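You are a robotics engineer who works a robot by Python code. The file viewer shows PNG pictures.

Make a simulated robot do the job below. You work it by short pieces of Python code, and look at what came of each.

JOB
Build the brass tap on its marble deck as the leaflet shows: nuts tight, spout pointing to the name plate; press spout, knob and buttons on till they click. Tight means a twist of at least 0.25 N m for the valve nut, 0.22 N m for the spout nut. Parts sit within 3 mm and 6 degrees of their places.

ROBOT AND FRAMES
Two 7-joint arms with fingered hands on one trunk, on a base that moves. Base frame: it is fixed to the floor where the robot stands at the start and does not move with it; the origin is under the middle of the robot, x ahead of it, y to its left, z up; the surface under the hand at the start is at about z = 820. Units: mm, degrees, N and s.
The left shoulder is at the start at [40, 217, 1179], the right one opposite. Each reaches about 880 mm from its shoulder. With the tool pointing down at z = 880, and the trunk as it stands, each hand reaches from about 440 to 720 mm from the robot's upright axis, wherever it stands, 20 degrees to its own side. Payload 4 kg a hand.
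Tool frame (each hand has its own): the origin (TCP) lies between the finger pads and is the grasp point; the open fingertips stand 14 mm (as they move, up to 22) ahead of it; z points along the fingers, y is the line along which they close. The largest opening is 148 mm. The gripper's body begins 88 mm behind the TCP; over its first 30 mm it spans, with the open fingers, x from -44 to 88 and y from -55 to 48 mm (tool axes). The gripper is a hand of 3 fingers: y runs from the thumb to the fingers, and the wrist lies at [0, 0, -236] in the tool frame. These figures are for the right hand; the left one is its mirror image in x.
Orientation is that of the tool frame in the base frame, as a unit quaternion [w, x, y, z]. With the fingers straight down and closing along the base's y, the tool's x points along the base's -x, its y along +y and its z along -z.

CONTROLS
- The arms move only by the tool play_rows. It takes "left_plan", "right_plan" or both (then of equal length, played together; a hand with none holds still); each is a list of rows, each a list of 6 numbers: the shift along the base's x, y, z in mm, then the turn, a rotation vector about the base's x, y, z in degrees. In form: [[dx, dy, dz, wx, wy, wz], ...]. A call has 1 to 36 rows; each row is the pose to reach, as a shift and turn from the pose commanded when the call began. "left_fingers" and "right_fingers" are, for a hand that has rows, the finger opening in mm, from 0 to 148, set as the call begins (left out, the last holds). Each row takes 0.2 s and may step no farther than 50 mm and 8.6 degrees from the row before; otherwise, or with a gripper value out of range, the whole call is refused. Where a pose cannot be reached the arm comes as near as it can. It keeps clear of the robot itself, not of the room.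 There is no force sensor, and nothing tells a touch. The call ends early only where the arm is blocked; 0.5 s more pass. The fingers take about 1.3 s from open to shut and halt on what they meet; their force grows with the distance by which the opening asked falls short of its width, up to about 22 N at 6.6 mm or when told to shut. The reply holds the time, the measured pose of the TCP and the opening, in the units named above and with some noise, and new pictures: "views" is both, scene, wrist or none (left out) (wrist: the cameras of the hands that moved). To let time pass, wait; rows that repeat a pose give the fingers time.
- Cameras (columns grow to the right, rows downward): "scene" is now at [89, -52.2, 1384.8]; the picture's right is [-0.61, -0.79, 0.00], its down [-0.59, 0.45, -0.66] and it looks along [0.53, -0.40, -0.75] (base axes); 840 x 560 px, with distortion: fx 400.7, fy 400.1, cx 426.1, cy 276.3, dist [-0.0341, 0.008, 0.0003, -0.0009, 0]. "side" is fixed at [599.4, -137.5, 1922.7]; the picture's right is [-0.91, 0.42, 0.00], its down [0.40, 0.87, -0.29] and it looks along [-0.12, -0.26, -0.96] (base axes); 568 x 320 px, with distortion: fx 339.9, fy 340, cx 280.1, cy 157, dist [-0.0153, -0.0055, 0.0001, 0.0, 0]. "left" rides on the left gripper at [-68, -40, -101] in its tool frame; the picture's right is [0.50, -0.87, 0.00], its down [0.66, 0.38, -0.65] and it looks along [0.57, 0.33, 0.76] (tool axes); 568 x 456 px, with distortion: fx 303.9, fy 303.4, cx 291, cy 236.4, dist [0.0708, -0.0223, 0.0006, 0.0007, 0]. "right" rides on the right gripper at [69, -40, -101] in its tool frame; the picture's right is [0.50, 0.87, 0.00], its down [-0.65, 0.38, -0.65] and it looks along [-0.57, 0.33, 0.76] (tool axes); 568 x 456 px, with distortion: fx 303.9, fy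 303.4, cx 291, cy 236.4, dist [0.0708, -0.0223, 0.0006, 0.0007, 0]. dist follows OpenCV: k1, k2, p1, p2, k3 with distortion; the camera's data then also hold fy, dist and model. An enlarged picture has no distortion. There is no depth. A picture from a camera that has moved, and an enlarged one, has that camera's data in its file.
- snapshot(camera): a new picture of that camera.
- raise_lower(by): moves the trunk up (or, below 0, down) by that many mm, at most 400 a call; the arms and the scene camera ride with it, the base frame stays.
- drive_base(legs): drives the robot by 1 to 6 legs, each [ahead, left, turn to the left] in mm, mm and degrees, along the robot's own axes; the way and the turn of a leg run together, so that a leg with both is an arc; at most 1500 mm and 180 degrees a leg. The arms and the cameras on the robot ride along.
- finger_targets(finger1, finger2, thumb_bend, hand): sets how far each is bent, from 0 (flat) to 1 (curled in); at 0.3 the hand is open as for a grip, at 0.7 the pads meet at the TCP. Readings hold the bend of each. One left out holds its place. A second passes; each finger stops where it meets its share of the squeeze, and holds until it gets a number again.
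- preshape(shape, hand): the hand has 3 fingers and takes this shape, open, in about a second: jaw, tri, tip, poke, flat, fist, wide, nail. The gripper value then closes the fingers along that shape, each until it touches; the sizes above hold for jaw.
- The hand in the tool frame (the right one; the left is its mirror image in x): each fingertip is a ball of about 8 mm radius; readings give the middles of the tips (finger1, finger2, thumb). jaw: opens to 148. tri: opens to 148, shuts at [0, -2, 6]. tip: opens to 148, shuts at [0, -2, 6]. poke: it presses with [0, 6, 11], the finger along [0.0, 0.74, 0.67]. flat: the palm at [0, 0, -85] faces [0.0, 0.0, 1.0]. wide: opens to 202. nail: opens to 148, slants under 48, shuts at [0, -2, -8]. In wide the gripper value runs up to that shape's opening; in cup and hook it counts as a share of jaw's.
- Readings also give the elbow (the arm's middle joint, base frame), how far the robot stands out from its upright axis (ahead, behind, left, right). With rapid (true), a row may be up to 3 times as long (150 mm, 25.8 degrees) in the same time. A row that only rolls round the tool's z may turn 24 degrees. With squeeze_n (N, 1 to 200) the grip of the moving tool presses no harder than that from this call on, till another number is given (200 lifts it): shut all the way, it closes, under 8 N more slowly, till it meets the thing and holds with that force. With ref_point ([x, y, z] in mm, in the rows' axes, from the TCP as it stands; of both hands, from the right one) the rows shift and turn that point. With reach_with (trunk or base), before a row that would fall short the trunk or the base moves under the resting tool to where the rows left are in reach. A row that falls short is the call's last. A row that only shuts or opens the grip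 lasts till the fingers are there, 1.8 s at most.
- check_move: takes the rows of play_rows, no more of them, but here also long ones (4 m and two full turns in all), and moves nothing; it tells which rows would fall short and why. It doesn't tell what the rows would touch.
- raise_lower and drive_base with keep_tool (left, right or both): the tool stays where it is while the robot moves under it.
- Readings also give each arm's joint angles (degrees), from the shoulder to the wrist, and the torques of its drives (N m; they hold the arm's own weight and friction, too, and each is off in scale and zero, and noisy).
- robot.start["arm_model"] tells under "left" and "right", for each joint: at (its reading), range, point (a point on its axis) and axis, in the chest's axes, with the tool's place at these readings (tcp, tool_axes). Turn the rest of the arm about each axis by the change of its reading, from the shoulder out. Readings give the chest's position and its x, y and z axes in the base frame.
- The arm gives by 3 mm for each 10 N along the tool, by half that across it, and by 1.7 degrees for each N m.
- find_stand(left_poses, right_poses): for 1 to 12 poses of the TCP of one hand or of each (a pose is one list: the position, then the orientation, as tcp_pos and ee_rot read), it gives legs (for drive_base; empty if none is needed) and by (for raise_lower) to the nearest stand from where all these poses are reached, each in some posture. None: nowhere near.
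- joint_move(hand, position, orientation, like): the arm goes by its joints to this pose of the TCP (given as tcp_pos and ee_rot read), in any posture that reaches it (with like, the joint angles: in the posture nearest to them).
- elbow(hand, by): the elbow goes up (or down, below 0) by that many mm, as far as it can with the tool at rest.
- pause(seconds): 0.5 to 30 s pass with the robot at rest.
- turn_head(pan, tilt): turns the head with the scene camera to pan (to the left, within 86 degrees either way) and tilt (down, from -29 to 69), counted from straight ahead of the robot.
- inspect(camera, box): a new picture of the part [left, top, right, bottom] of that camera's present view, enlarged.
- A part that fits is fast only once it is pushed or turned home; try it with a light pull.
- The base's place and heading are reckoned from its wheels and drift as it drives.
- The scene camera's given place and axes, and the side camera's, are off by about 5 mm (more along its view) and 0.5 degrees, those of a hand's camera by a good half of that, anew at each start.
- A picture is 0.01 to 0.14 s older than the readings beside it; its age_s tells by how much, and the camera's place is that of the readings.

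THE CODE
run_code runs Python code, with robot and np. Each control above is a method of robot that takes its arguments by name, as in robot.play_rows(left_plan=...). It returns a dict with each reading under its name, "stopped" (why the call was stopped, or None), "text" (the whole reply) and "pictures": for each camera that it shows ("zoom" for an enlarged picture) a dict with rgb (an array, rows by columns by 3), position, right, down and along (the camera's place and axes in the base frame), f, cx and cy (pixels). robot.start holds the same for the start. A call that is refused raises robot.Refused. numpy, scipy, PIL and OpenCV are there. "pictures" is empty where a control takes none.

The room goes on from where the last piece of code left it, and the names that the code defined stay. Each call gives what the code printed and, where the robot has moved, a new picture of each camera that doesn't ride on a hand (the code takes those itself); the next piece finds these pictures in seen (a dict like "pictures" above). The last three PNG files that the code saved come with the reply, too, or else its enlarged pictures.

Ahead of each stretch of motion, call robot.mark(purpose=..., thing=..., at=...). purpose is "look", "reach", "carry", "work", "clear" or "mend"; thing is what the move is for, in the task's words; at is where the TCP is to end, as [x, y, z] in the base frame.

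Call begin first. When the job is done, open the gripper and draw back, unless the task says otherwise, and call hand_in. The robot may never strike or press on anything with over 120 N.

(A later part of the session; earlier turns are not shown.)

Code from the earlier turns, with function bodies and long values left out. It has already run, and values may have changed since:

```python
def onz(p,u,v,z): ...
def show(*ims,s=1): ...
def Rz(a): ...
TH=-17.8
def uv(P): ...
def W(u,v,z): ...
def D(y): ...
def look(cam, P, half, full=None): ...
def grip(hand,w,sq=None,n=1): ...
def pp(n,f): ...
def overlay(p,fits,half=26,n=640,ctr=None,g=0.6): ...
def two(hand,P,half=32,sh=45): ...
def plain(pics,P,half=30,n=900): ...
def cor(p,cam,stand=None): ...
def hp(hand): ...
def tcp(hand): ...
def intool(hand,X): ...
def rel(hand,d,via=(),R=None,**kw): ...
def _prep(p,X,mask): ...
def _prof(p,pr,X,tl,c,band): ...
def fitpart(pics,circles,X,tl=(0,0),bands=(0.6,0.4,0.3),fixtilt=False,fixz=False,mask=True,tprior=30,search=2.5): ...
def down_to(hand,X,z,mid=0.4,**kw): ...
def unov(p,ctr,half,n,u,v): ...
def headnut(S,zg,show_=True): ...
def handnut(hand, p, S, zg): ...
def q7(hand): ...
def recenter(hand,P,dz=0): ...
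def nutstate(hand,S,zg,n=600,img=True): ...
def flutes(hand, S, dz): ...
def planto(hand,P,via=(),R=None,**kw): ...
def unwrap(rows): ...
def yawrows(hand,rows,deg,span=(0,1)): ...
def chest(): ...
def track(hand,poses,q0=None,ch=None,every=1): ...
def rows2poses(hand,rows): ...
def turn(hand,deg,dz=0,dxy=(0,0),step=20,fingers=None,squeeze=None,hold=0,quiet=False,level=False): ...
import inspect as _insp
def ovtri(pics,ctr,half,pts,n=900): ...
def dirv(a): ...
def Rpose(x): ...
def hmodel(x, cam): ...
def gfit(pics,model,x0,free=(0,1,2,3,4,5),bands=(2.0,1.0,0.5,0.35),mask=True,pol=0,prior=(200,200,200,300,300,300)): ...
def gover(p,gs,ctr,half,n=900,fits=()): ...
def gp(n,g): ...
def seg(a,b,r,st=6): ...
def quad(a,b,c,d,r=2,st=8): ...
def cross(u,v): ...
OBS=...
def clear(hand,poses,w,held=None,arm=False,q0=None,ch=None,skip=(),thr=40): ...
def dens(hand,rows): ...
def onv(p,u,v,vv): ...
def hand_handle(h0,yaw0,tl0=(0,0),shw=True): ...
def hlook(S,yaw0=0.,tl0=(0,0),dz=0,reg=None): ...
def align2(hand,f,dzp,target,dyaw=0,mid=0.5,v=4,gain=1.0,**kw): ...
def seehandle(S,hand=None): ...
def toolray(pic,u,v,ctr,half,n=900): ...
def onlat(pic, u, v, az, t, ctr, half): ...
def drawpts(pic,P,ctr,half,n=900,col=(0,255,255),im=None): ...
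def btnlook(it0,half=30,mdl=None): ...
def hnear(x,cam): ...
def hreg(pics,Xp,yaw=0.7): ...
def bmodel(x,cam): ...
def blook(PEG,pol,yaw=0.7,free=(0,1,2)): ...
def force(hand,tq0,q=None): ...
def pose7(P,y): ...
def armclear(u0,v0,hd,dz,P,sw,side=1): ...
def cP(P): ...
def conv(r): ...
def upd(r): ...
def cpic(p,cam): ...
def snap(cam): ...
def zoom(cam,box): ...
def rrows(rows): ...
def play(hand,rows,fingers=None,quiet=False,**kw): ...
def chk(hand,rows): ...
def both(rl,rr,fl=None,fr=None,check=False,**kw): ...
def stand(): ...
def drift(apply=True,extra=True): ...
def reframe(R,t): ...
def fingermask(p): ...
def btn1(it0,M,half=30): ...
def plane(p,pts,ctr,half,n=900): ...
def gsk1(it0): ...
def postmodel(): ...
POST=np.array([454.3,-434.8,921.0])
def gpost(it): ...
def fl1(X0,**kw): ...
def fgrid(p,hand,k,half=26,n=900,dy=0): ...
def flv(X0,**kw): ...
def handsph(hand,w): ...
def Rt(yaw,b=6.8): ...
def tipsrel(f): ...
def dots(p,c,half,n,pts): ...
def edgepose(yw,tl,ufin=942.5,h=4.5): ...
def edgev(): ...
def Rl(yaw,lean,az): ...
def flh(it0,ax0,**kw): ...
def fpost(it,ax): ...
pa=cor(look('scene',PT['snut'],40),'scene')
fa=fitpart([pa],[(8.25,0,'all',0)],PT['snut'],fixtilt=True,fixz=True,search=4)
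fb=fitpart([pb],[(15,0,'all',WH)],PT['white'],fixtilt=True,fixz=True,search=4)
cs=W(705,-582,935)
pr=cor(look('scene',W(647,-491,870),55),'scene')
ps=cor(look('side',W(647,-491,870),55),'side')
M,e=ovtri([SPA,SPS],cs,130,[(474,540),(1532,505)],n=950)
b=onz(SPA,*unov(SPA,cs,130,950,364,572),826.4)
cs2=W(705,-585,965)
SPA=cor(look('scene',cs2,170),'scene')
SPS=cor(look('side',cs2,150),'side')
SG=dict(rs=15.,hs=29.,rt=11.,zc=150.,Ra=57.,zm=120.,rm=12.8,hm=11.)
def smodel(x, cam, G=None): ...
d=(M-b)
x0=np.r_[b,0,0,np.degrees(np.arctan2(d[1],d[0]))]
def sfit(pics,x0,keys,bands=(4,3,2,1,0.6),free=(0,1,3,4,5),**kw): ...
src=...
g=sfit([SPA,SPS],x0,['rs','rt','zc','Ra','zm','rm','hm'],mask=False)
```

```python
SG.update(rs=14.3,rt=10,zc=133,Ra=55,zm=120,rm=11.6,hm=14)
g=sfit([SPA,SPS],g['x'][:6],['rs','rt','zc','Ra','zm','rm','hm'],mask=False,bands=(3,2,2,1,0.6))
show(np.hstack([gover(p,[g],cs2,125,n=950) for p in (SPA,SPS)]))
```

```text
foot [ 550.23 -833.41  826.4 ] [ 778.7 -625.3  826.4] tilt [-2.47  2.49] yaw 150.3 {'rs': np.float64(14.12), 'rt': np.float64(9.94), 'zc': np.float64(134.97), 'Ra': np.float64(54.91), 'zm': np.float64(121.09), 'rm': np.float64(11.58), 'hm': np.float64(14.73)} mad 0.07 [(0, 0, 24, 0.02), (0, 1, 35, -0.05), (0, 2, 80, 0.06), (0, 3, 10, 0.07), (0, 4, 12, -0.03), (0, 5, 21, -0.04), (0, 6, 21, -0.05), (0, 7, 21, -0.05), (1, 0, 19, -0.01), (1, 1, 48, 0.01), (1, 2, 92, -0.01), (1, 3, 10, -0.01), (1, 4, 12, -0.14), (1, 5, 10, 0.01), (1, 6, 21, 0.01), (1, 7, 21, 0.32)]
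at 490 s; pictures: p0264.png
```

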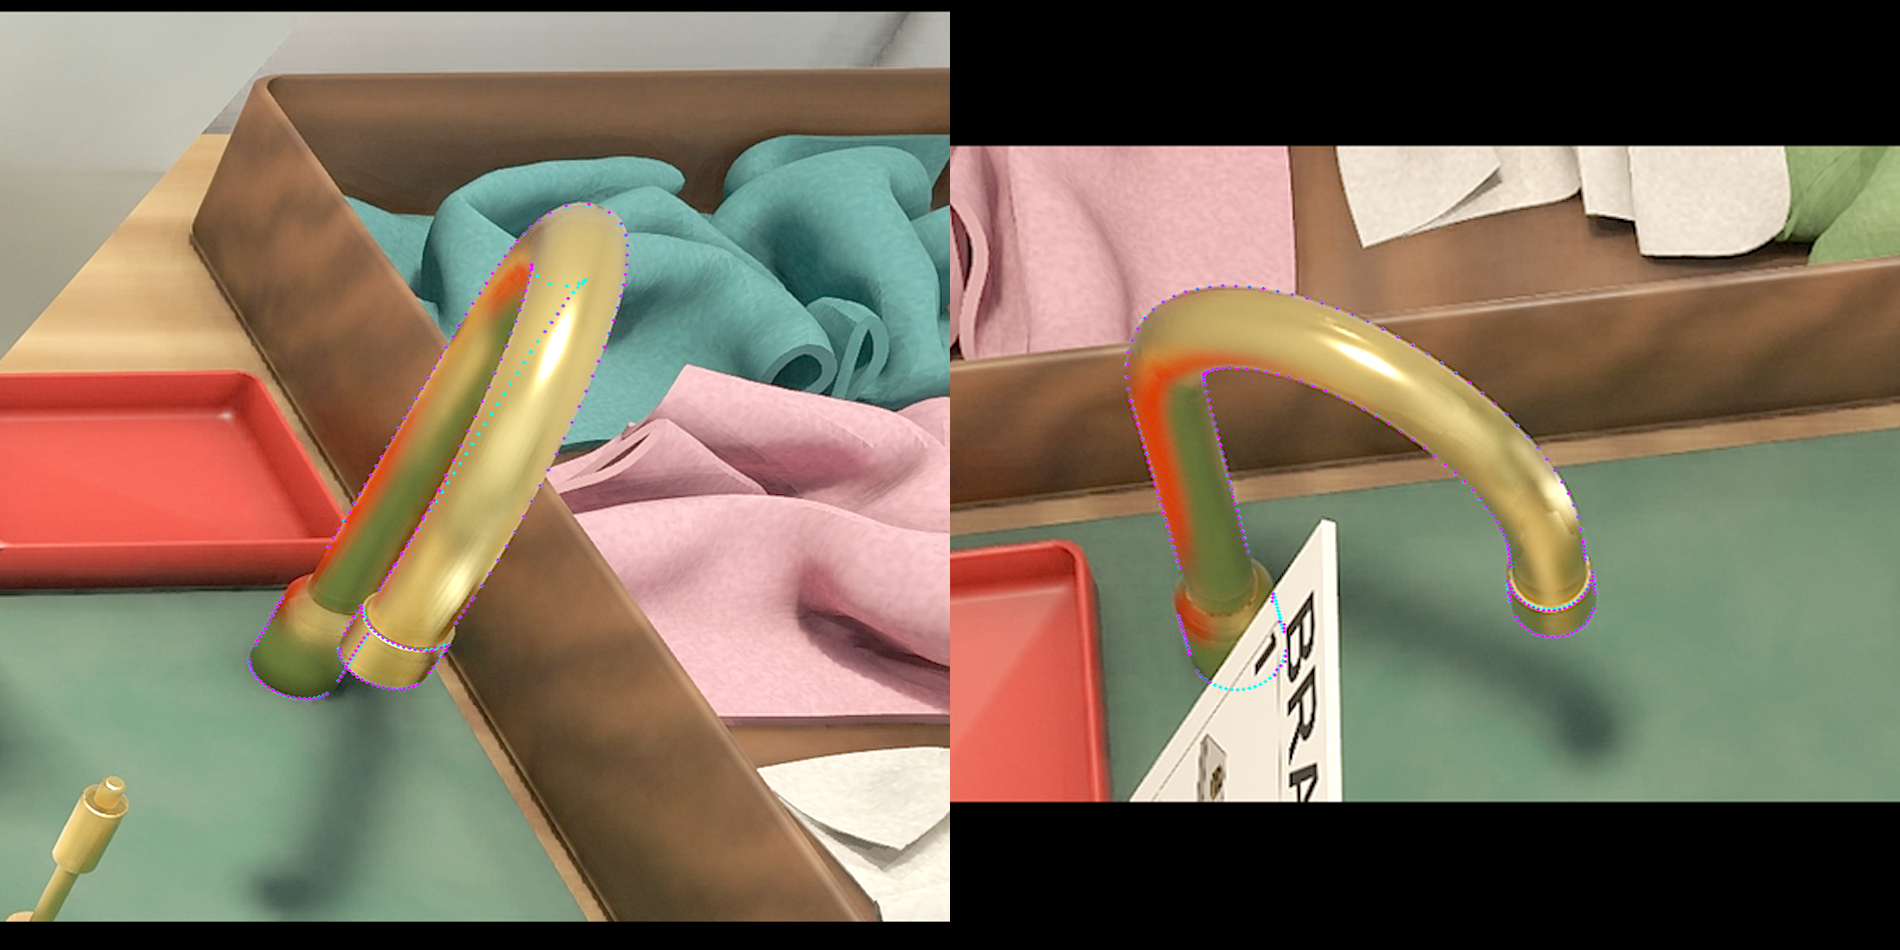

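```python
SG.update(rs=14.05,rt=10,zc=135,Ra=55,zm=121,rm=11.55,hm=14.7);SPX=g['x'][:6].copy();SPX[2]=826.4
def spsph(x):
    R=Rpose(x);an=np.radians(np.arange(0,181,6.))
    S=np.r_[seg((0,0,10),(0,0,28),14.2),seg((0,0,28),(0,0,135),10.2),np.c_[55*(1-np.cos(an)),0*an,135+55*np.sin(an),0*an+10.2],seg((110,0,135),(110,0,114),12)]
    return np.c_[S[:,:3]@R.T+x[:3],S[:,3]]
def touv(S): return np.c_[S[:,:3]@Rz(-TH).T,S[:,3]]
OBS['spout']=touv(spsph(SPX))
SN=fa['X'].copy();WR=fb['X'].copy()
p=tcp('left')
rl=planto('left',np.r_[WR[:2],885],via=[np.r_[p[:2],978],W(560,-70,975),W(660,45,950),W(790,20,915)],R=D(90),v=34,w=6,blend=40,rspan=(0.15,0.8))
rr=planto('right',np.r_[SN[:2],872],via=[W(545,-615,905)],R=D(90),v=12,w=5,blend=25,rspan=(0,0.8))
print(len(rl),len(rr))
track('left',rows2poses('left',rl),every=4);clear('left',rows2poses('left',rl),66,arm=True)
track('right',rows2poses('right',rr),every=4);clear('right',rows2poses('right',rr),52,arm=True)
both(rl,rr,check=True);print(rl[:8].round(1))
```

```text
21 11
0 [ 563. -274.  888.] [  98.   16.  -92.  116. -116.  104.  137.] 0.0 elbow [ 630.   -3. 1138.]
4 [ 562. -223.  977.] [ 108.   24.  -87.  119. -107.  111.  123.] 0.0 elbow [ 611.   52. 1198.]
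8 [562. -92. 975.] [ 112.   46.  -91.  131. -105.  112.   93.] 0.0 elbow [ 559.  188. 1192.]
12 [633.  15. 956.] [ 116.   61. -103.  120. -111.  113.   45.] 0.0 elbow [ 501.  261. 1172.]
16 [752.  27. 925.] [ 110.   52. -108.   92. -111.  106.   15.] 0.0 elbow [ 546.  216. 1165.]
20 [823.  -5. 885.] [ 102.   40. -107.   72. -110.  101.    8.] 0.0 elbow [ 592.  151. 1143.]
{'leaflet': (19.9, 20, [796, -51, 951]), 'valveL': (18.6, 0, [596, -217, 914]), 'post': (22.9, 0, [586, -314, 879]), 'guide': (32.1, 0, [586, -314, 879]), 'valveR': (20.0, 0, [596, -332, 914]), 'deck': (14.2, 0, [586, -234, 879]), 'white': (35.9, 20, [869, -5, 875]), 'knob': (38.3, 20, [800, 35, 875]), 'flange': (17.1, 0, [586, -314, 879])}
0 [ 489. -625.  912.] [  99.   72.  -88.  125. -122.  119.   34.] 0.0 elbow [ 267. -792. 1112.]
4 [ 527. -618.  908.] [  99.   67.  -91.  118. -122.  116.   17.] 0.0 elbow [ 303. -783. 1117.]
8 [ 552. -615.  881.] [  96.   63.  -93.  115. -122.  111.    5.] 0.0 elbow [ 324. -776. 1110.]
10 [ 554. -614.  872.] [  95.   63.  -93.  114. -123.  110.    6.] 0.0 elbow [ 325. -775. 1106.]
{'browntray': (14.9, 10, [525, -663, 891])}
21 every row is in reach
[[  0.   -0.   13.2   0.    0.   -0. ]
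 [  0.1  -0.1  39.5   0.    0.   -0. ]
 [  0.4   0.5  72.4   0.    0.   -0. ]
 [  5.6  17.4  98.4   0.    0.   -1.8]
 [ 15.   48.4 102.2   0.    0.   -6.7]
 [ 24.6  79.9 101.7   0.    0.  -11.5]
 [ 34.1 111.5 101.2   0.    0.  -16.4]
 [ 43.7 143.  100.7   0.    0.  -21.3]]
at 490 s; pictures: scene, side
```

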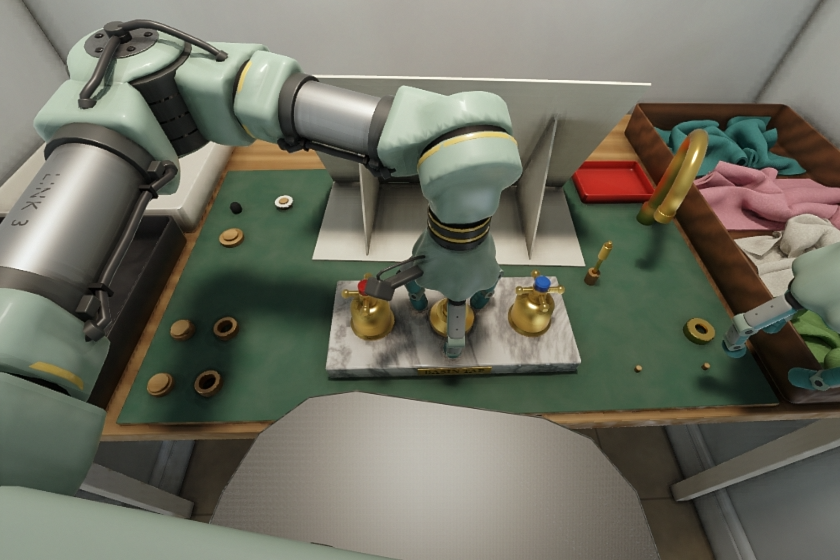

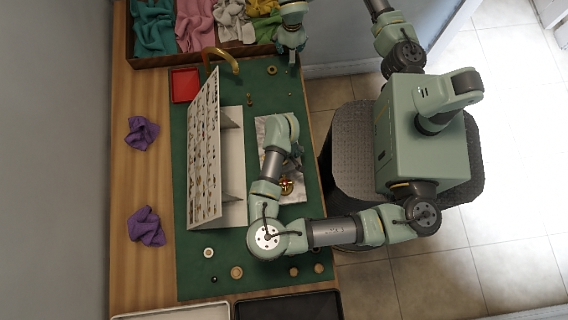

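```python
robot.mark(purpose='reach',thing='spout nut (left hand clears the flange, to the white ring)',at=[float(SN[0]),float(SN[1]),872])
both(rl,rr)
pics,raw=two('right',SN-[0,0,5],half=40,sh=45)
NM=[(8.25,0,'all',0)]
f=fitpart([pics[0]],NM,SN,fixtilt=True,fixz=True,search=4);pp('hand',f)
f2=fitpart([pics[1]],NM,SN,fixtilt=True,fixz=True,search=4);pp('scene',f2)
f3=fitpart(pics,NM,f['X'],fixtilt=True,search=3);pp('both',f3)
show(np.hstack([overlay(pics[0],[f],half=34,n=900),overlay(pics[1],[f2],half=40,n=900)]))
```

```text
t=494.5 left p=[ 779.91 -254.36  884.65] lag=[-0.68  0.77 -2.26] yaw'=89.9 tilt=[ 0.06 -0.13] w=66.2 q=[ 102.   41. -107.   74. -110.  102.    9.] elbow_uv=[ 590.  153. 1140.]
   tips=[[-34.7, 20.7, 5.8], [35.1, 20.6, 6.0], [-0.6, -40.9, 5.5]] tq=[18.86, -1.86, 6.53, -0.42, -0.14, -0.31, 0.09]
t=494.5 right p=[ 338.98 -752.59  872.58] lag=[ 0.45  0.39 -1.11] yaw'=89.7 tilt=[0.09 0.25] w=52.5 q=[  95.   63.  -92.  116. -123.  110.    7.] elbow_uv=[ 323. -777. 1103.]
   tips=[[29.9, 17.7, 5.9], [-31.7, 16.0, 6.5], [0.0, -34.9, 6.3]] tq=[18.63, -0.57, 5.58, -0.72, -0.03, -0.04, -0.07]
hand X [ 336.34 -750.97  838.85] uv [ 549.81 -612.21] tilt [0. 0.] mad 0.147 [(0, 0, 90, 0.15)]
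scene X [ 338.98 -753.53  838.85] uv [ 553.1  -613.83] tilt [0. 0.] mad 0.053 [(0, 0, 49, -0.0)]
both X [ 336.81 -752.63  841.82] uv [ 550.76 -613.64] tilt [0. 0.] mad 0.055 [(0, 0, 90, -0.02), (1, 0, 14, 0.0)]
at 494 s; pictures: scene, side, p0265.png
```

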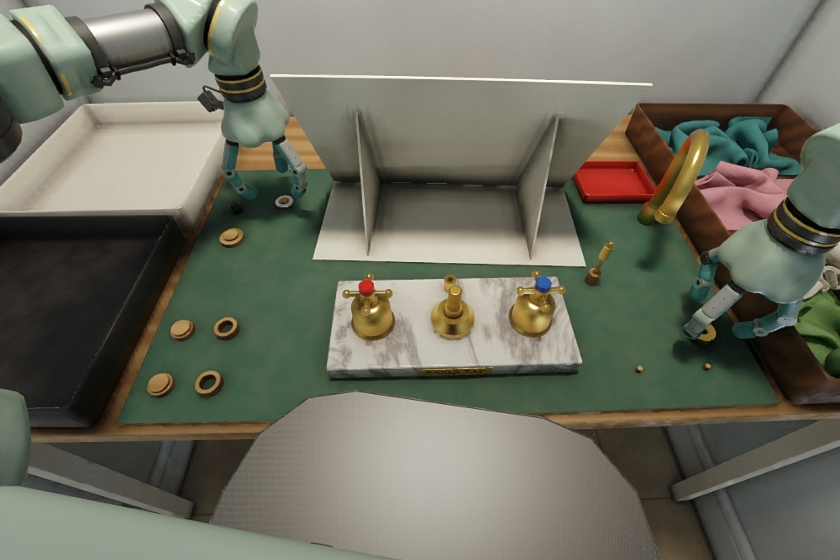

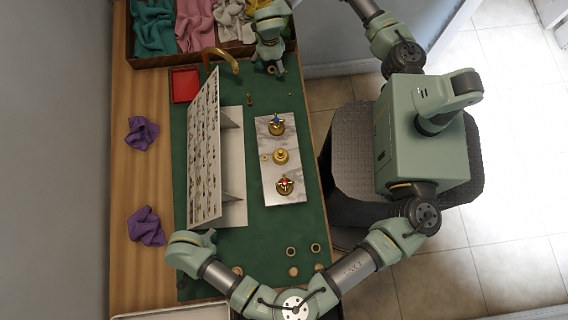

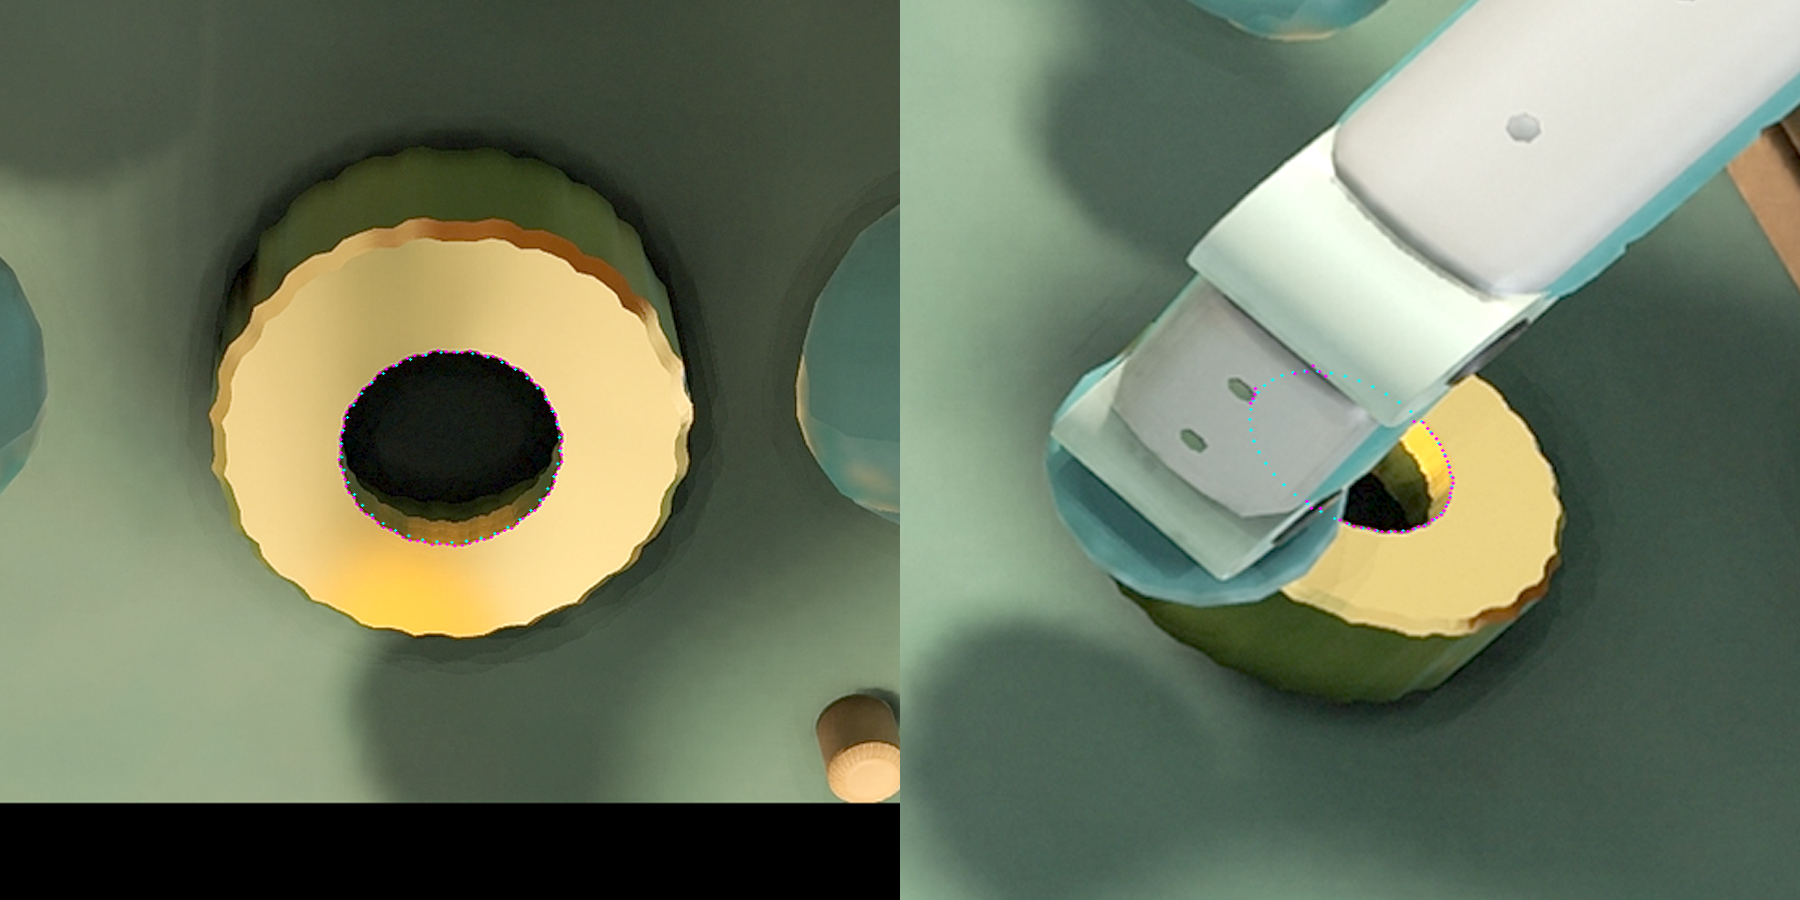

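```python
SN=f3['X'].copy()
def scan(p,X,cs_,band=0.6):
    pr=_prep(p,X,True)
    out=[]
    for c in cs_:
        an,a,n,ds,q,g=_prof(p,pr,X,np.zeros(2),c,band);out.append(round(float(np.clip(g,0,None)[:,len(ds)//2-1:len(ds)//2+2].mean()),2))
    return out
print('bottom',list(zip(np.arange(-10,-18,-0.5),scan(pics[0],SN,[(17.4,dz,(0,40),0) for dz in np.arange(-10,-18,-0.5)]))))
print('lip',list(zip(np.arange(-1.5,-6,-0.5),scan(pics[0],SN,[(8.25,dz,(180,40),0) for dz in np.arange(-1.5,-6,-0.5)]))))
print('top r',list(zip(np.arange(15.5,18.5,0.25),scan(pics[0],SN,[(r,0,(180,100),0) for r in np.arange(15.5,18.5,0.25)]))))
ff=dict(f3);ff['circles']=[(8.25,0),(16.5,0),(17.5,-1),(17.5,-14)]
show(np.hstack([overlay(p,[ff],half=26,n=900) for p in (pics[0],pa)]))
```

```text
bottom [(np.float64(-10.0), 0.08), (np.float64(-10.5), 0.11), (np.float64(-11.0), 0.14), (np.float64(-11.5), 0.18), (np.float64(-12.0), 0.22), (np.float64(-12.5), 0.27), (np.float64(-13.0), 0.35), (np.float64(-13.5), 0.41), (np.float64(-14.0), 0.37), (np.float64(-14.5), 0.23), (np.float64(-15.0), 0.21), (np.float64(-15.5), 0.22), (np.float64(-16.0), 0.21), (np.float64(-16.5), 0.21), (np.float64(-17.0), 0.21), (np.float64(-17.5), 0.19)]
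lip [(np.float64(-1.5), 0.12), (np.float64(-2.0), 0.1), (np.float64(-2.5), 0.29), (np.float64(-3.0), 1.09), (np.float64(-3.5), 1.46), (np.float64(-4.0), 0.47), (np.float64(-4.5), 0.29), (np.float64(-5.0), 0.25), (np.float64(-5.5), 0.28)]
top r [(np.float64(15.5), 0.02), (np.float64(15.75), 0.02), (np.float64(16.0), 0.05), (np.float64(16.25), 0.38), (np.float64(16.5), 1.67), (np.float64(16.75), 2.34), (np.float64(17.0), 1.66), (np.float64(17.25), 0.93), (np.float64(17.5), 0.76), (np.float64(17.75), 0.44), (np.float64(18.0), 0.21), (np.float64(18.25), 0.11)]
at 494 s; pictures: p0266.png
```

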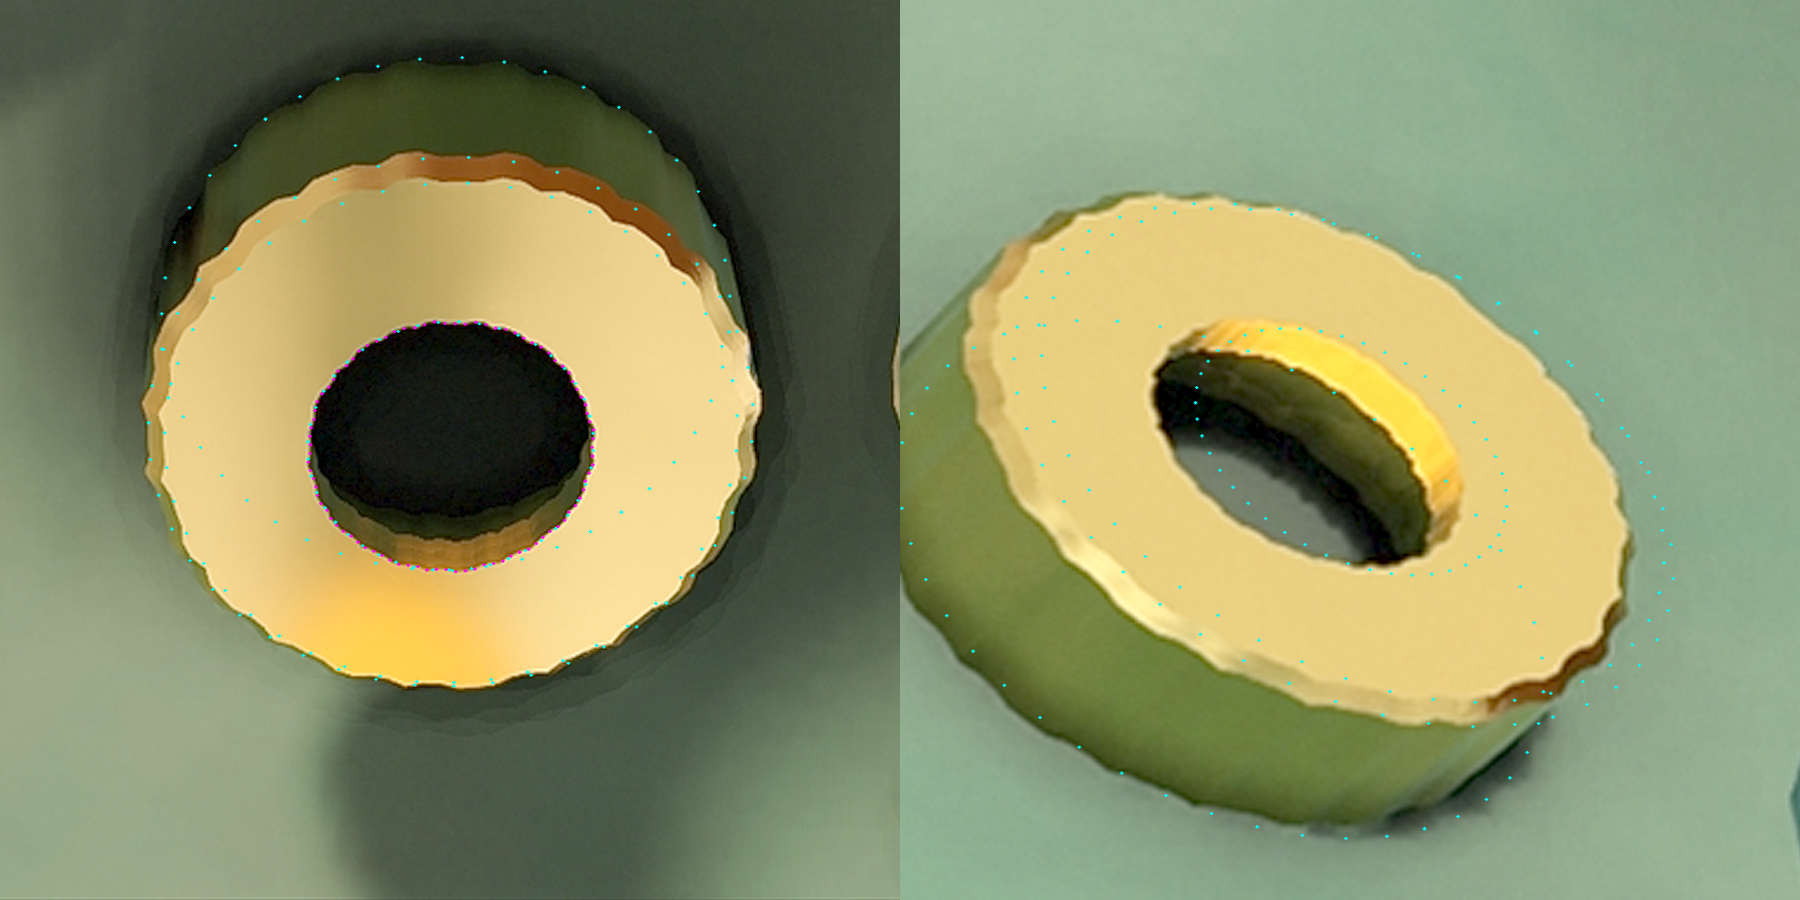

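```python
NM=[(8.33,0,'all',0),(16.85,0,'all',0)]
f=fitpart([pics[0]],NM,np.r_[336.6,-751.85,840.4],fixtilt=True,fixz=True,search=1);pp('hand',f);SN=f['X'].copy()
robot.mark(purpose='reach',thing='spout nut',at=[float(SN[0]),float(SN[1]),845.8])
down_to('right',SN,846.0,v=8,fingers=49)
def nut1(X0,**kw):
    a=cor(look('right',X0-[0,0,3],40),'right');f=fitpart([a],NM,X0,**kw);pp('hand',f);it=intool('right',f['X']);print('intool',it);return it,f,a
it,f,a=nut1(SN,fixtilt=True,search=2)
b=cor(look('scene',SN,50),'scene')
show(np.hstack([overlay(a,[f],half=40,n=900),overlay(b,[],ctr=SN,half=48,n=900)]))
```

```text
hand X [ 336.57 -751.8   840.4 ] uv [ 550.28 -612.92] tilt [0. 0.] mad 0.078 [(0, 0, 90, -0.02), (0, 1, 74, 0.08)]
shift [ -2.41   0.79 -26.58]
t=495.8 right p=[ 336.24 -752.73  845.08] lag=[-0.94 -1.5   0.16] yaw'=89.7 tilt=[-0.04  0.22] w=49.2 q=[  91.   64.  -93.  116. -124.  107.    9.] elbow_uv=[ 320. -780. 1090.]
   tips=[[28.6, 16.0, 5.9], [-27.7, 16.1, 6.3], [0.4, -32.0, 6.2]] tq=[17.72, 0.32, 5.48, -0.47, -0.09, -0.12, 0.0]
hand X [ 336.56 -752.91  839.56] uv [ 550.62 -613.98] tilt [0. 0.] mad 0.086 [(0, 0, 81, -0.02), (0, 1, 78, 0.06)]
intool [ 0.09 -0.38  5.52]
at 496 s; pictures: scene, side, p0267.png
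```

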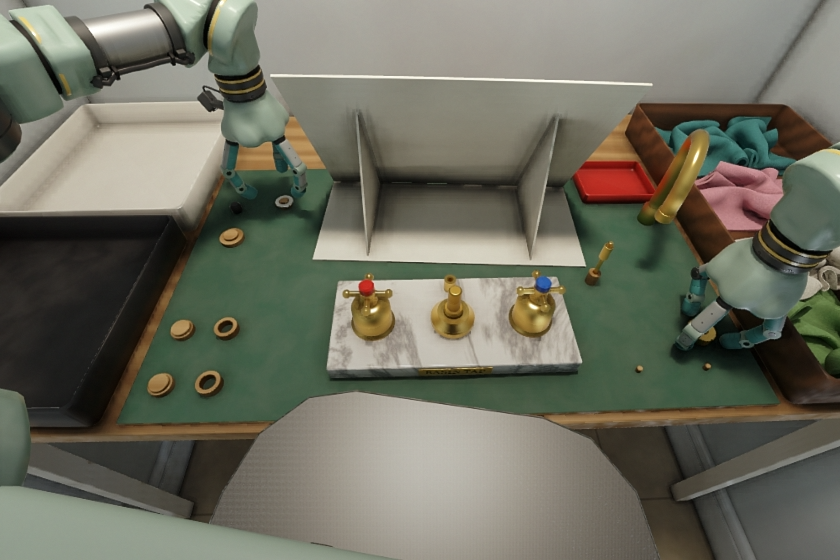

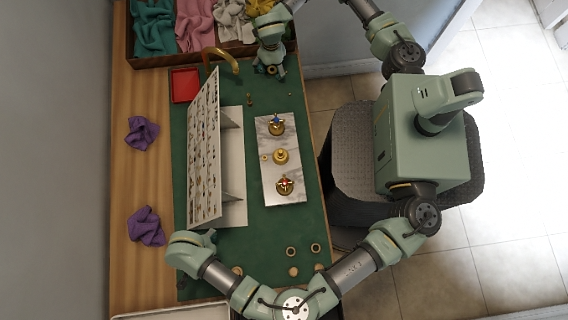

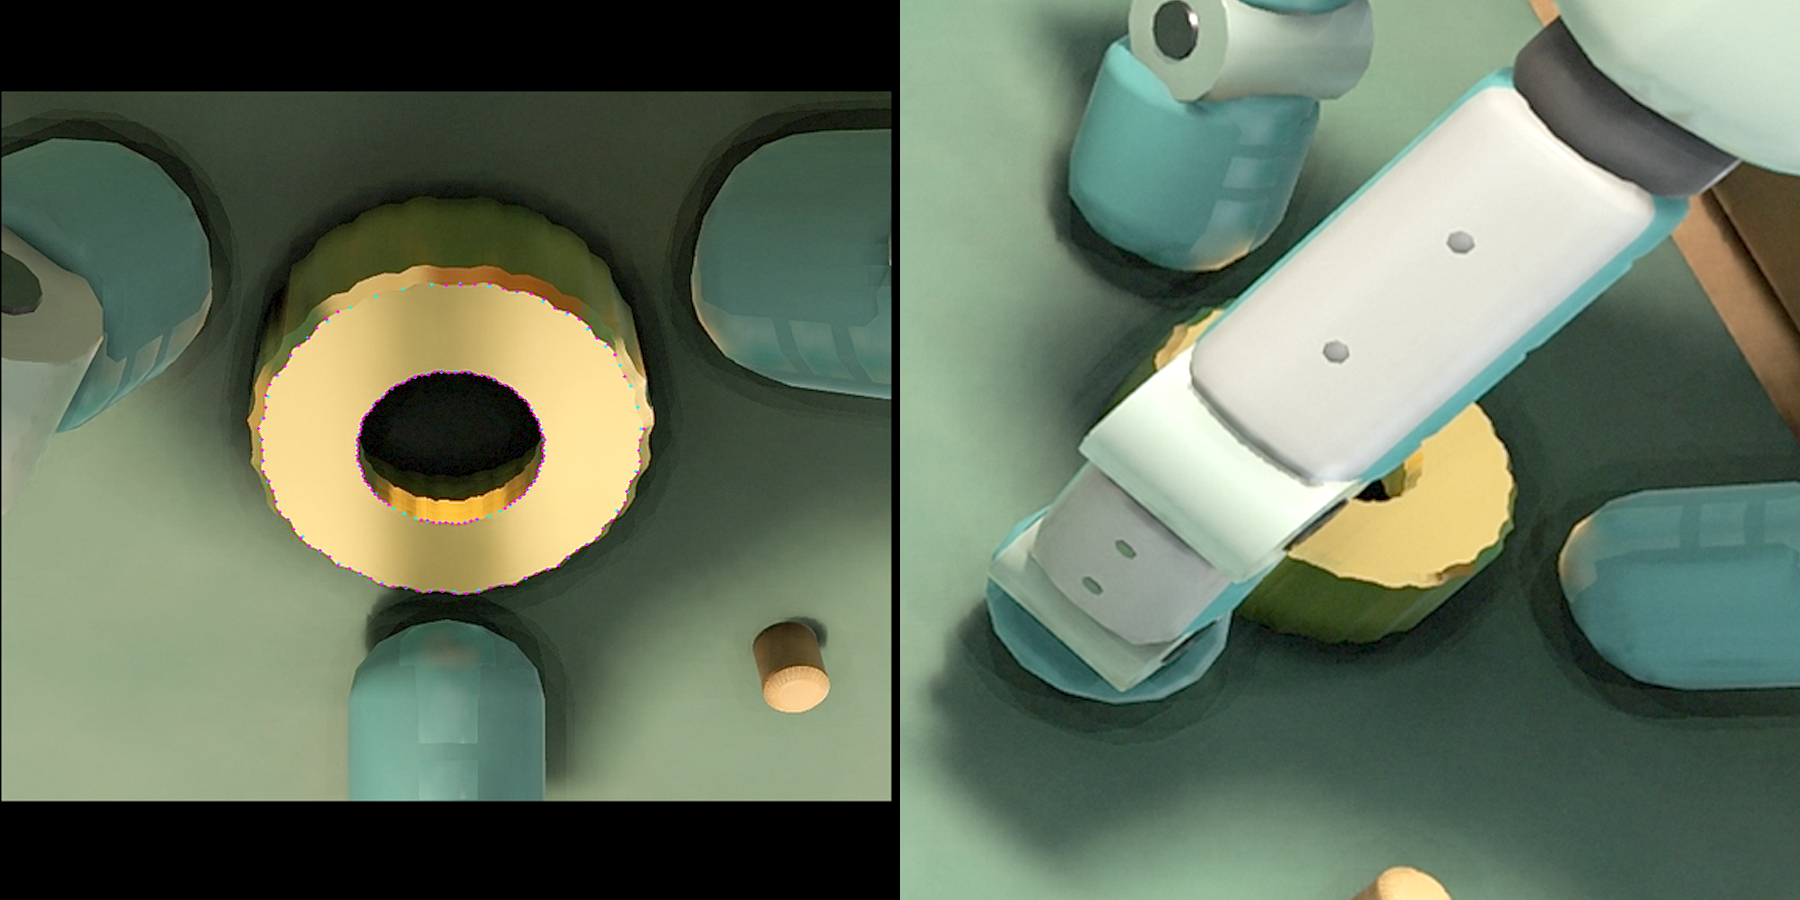

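```python
grip('right',22,sq=9,n=3)
it0,f,a=nut1(SN,search=2)
robot.mark(purpose='carry',thing='spout nut',at=[float(POST[0]),float(POST[1]),950])
rel('right',[0,0,18],v=5)
p,R=hp('right');it,f,a2=nut1(p+R@it0,search=2)
b=cor(look('scene',f['X'],50),'scene')
show(np.hstack([overlay(a2,[f],half=40,n=900),overlay(b,[],ctr=f['X'],half=48,n=900)]))
```

```text
t=496.9 right p=[ 336.32 -752.82  844.98] lag=[-0.84 -1.5   0.16] yaw'=89.7 tilt=[-0.    0.23] w=35.8 q=[  91.   64.  -93.  116. -124.  107.    9.] elbow_uv=[ 320. -780. 1090.]
   tips=[[21.3, 12.5, 5.2], [-20.6, 12.3, 5.2], [-0.1, -22.8, 4.9]] tq=[18.44, -0.11, 5.71, -0.29, -0.01, -0.04, -0.06]
hand X [ 335.87 -752.03  840.32] uv [ 549.69 -613.36] tilt [ 0.18 -0.48] mad 0.071 [(0, 0, 83, -0.02), (0, 1, 72, 0.03)]
intool [-0.59  0.66  4.66]
t=498.4 right p=[ 335.63 -752.08  860.9 ] lag=[-0.54 -1.4  -1.14] yaw'=89.7 tilt=[0.13 0.19] w=35.9 q=[  94.   64.  -92.  116. -123.  109.    8.] elbow_uv=[ 321. -780. 1097.]
   tips=[[21.3, 12.5, 5.2], [-20.6, 12.3, 5.2], [-0.1, -22.8, 4.9]] tq=[19.39, -1.2, 5.83, -0.35, 0.0, 0.03, -0.08]
hand X [ 335.22 -751.54  856.45] uv [ 548.91 -613.09] tilt [ 0.14 -0.3 ] mad 0.064 [(0, 0, 89, -0.02), (0, 1, 76, 0.03)]
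intool [-0.37  0.56  4.45]
at 498 s; pictures: scene, side, p0268.png
```

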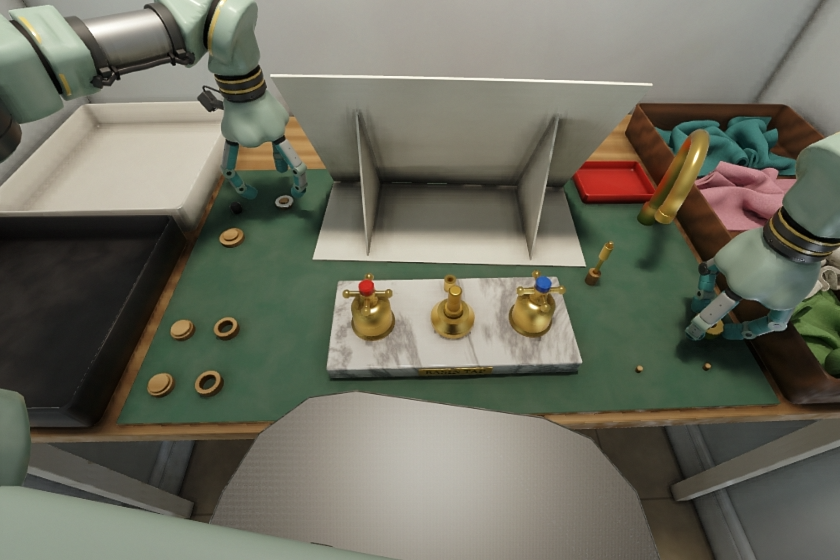

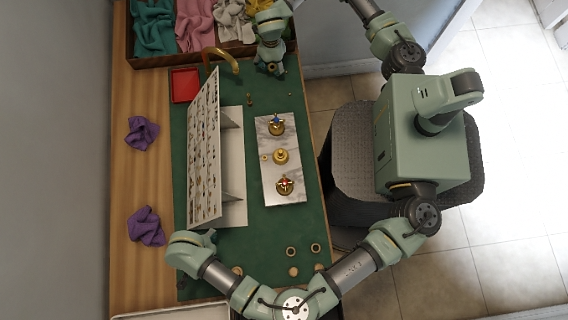

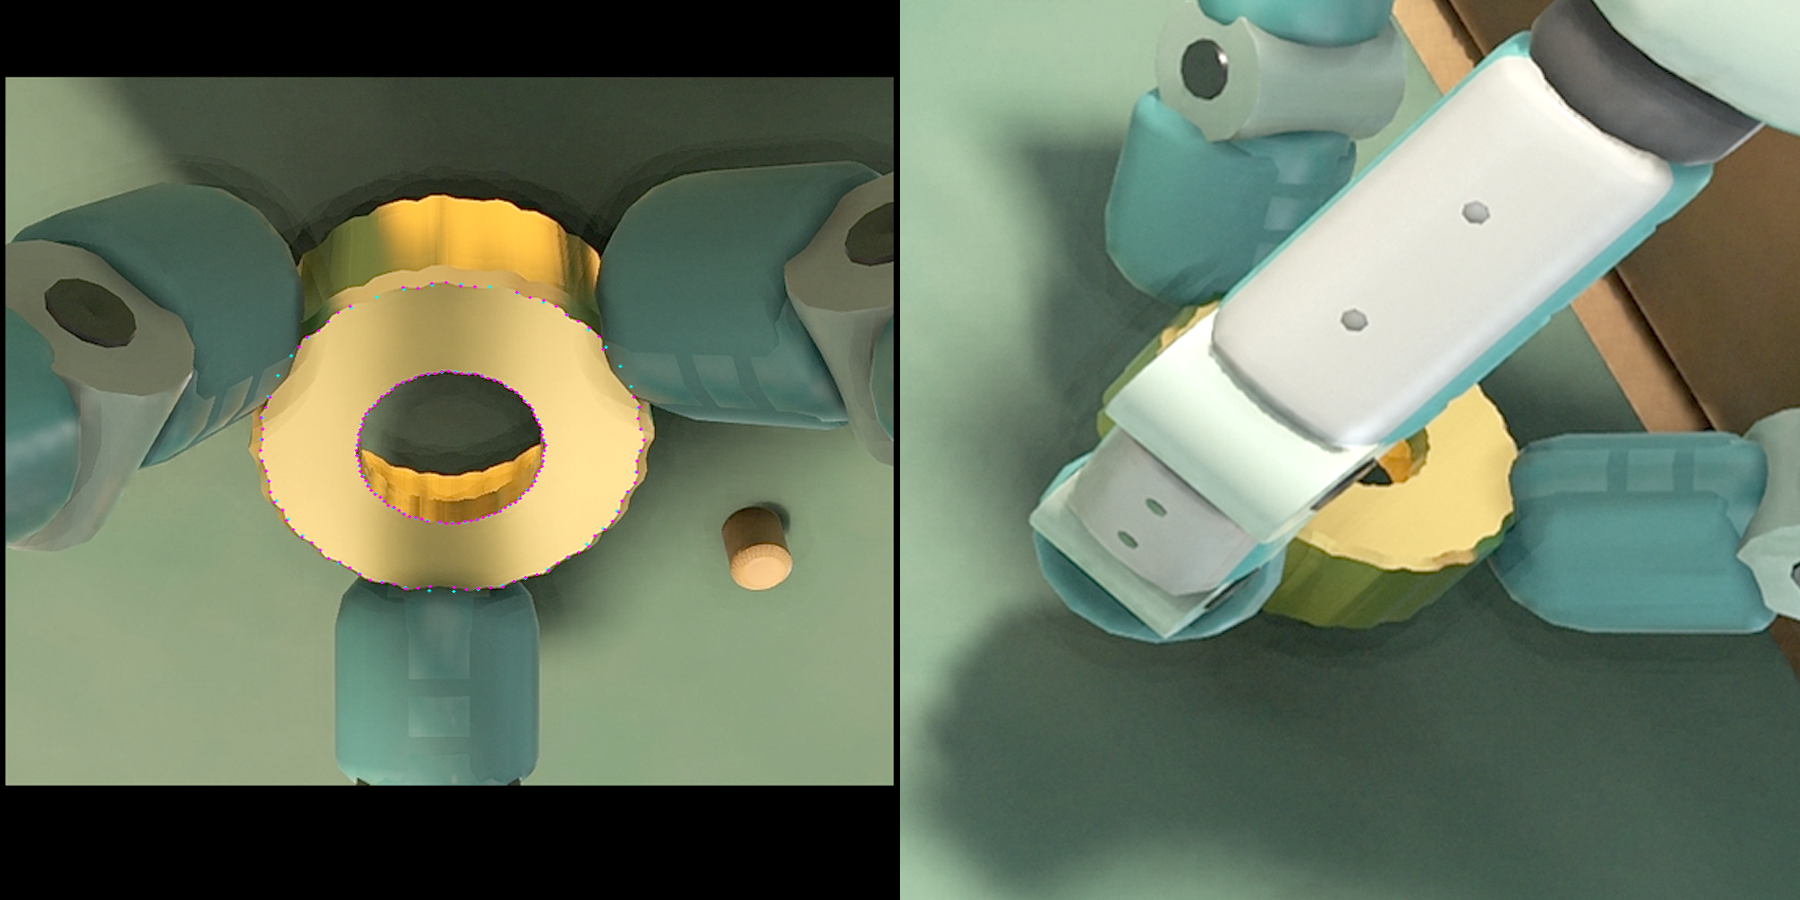

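```python
ITN=it.copy()
PO=np.r_[453.6,-434.4,921.]
R=D(210);Pn=np.r_[PO[:2],942.5]-R@ITN;p=tcp('right')
rows=planto('right',Pn,via=[W(549,-600,935),W(555,-470,972),W(563,-310,972),np.r_[Pn[:2],966]],R=R,v=17,w=7,blend=40,rspan=(0.25,0.88))
print(len(rows));ps_=rows2poses('right',rows);track('right',ps_,every=6);c=clear('right',ps_,36,held=np.array([[0,0,4.5+7,19]]),arm=True);chk('right',rows)
print(np.diff(rows[:,2]).round(1))
```

```text
30
0 [ 550. -614.  868.] [  94.   63.  -92.  115. -123.  110.    6.] 0.0 elbow [ 324. -776. 1101.]
6 [ 551. -577.  941.] [ 103.   59.  -90.  116. -119.  120.    8.] 0.0 elbow [ 347. -763. 1138.]
12 [ 555. -491.  966.] [ 106.   47.  -89.  119. -114.  118.  -12.] 0.0 elbow [ 404. -723. 1165.]
18 [ 559. -403.  973.] [ 107.   34.  -89.  118. -109.  114.  -39.] 0.0 elbow [ 462. -662. 1186.]
24 [ 563. -314.  972.] [ 108.   19.  -89.  113. -106.  109.  -68.] 0.0 elbow [ 506. -585. 1202.]
29 [ 565. -275.  948.] [ 106.   13.  -90.  111. -108.  107.  -66.] 0.0 elbow [ 525. -550. 1187.]
{'valveL': (39.8, 29, [550, -248, 938]), 'post': (-4.9, 29, [565, -275, 936]), 'valveR': (11.8, 20, [560, -373, 961]), 'browntray': (20.6, 0, [525, -658, 894]), 'flange': (38.1, 29, [565, -275, 936])}
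30 every row is in reach
[11.7 14.6 14.4 13.4 11.1  8.2  5.1  4.1  4.1  4.1  4.   3.5  2.8  2.   1.2  0.5  0.   0.   0.   0.   0.   0.  -0.  -0.5 -1.5 -2.4 -7.9 -8.5 -4.2]
at 498 s; pictures: scene, side
```

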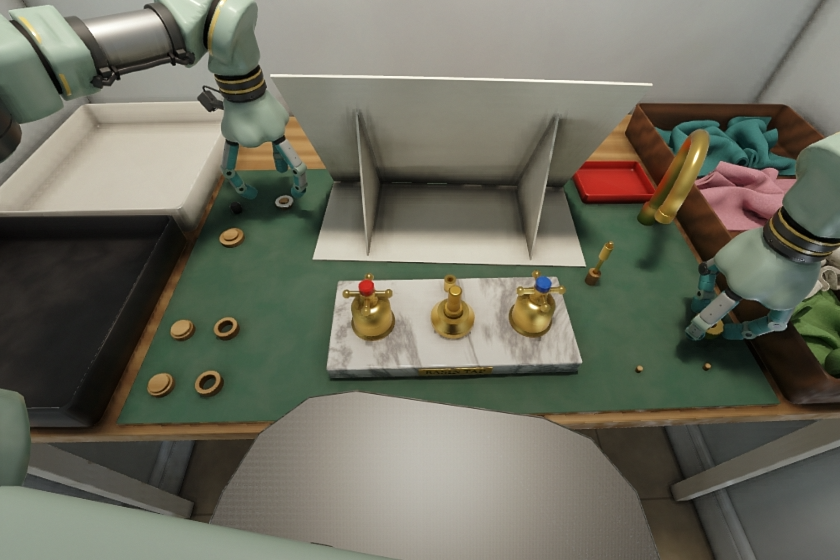

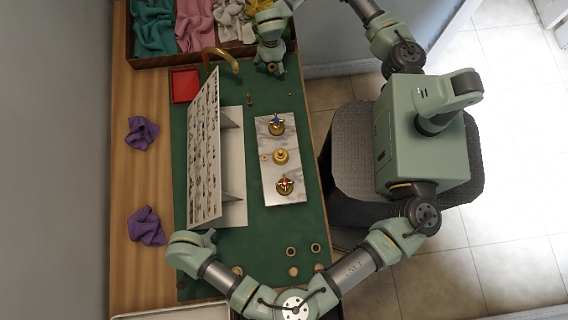

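```python
play('right',rows)
def npost(it,ts=2.5):
    P,R=hp('right');X0=P+R@it;c=np.r_[PO[:2],(X0[2]+905)/2]
    pics,raw=two('right',c,half=48,sh=50)
    f=fitpart([pics[0]],NM,X0,search=1.5);pp('nut',f);print('intool',intool('right',f['X']))
    f2=fitpart([pics[1]],NM,f['X'],tl=f['tl'],fixtilt=True,fixz=True,search=3);pp('nut scene',f2)
    return f,f2,pics,c
f,f2,pics,c=npost(ITN)
g=fitpart([pics[0]],[(20.05,-43.5,(0,110),0)],PO,fixtilt=True,fixz=True,search=3);pp('flange',g)
g2=fitpart([pics[1]],[(20.05,-43.5,(0,110),0)],PO,fixtilt=True,fixz=True,search=3);pp('flange',g2)
g['circles']=g2['circles']=[(20.05,-43.5),(8,-1.5),(8,-34),(12,-34)]
show(np.hstack([overlay(pics[0],[f,g],ctr=c,half=42,n=900),overlay(pics[1],[f2,g2],ctr=c,half=44,n=900)]))
```

```text
t=505.6 right p=[ 455.68 -435.92  948.1 ] lag=[ 0.   -0.84 -0.59] yaw'=-150.4 tilt=[-0.18 -0.05] w=22.6 q=[ 106.   13.  -90.  112. -108.  106.  -65.] elbow_uv=[ 524. -550. 1192.]
   tips=[[15.7, 9.7, 5.9], [-15.7, 8.7, 6.1], [-0.2, -19.3, 6.1]] tq=[23.24, 1.56, 5.33, -1.67, -0.03, -0.11, -0.1]
nut X [ 454.12 -435.77  945.54] uv [ 565.59 -276.09] tilt [0.53 4.96] mad 0.122 [(0, 0, 54, 0.0), (0, 1, 29, 0.01)]
intool [-1.49 -0.46  2.56]
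nut scene X [ 450.99 -433.42  945.54] uv [ 561.9  -274.81] tilt [0.53 4.96] mad 0.096 [(0, 0, 25, 0.02), (0, 1, 10, -0.1)]
flange X [ 452.16 -437.52  921.  ] uv [ 564.27 -278.35] tilt [0. 0.] mad 0.001 [(0, 0, 48, 0.0)]
flange X [ 454.18 -435.64  921.  ] uv [ 565.61 -275.95] tilt [0. 0.] mad 0.039 [(0, 0, 47, -0.01)]
at 506 s; pictures: scene, side, p0269.png
```

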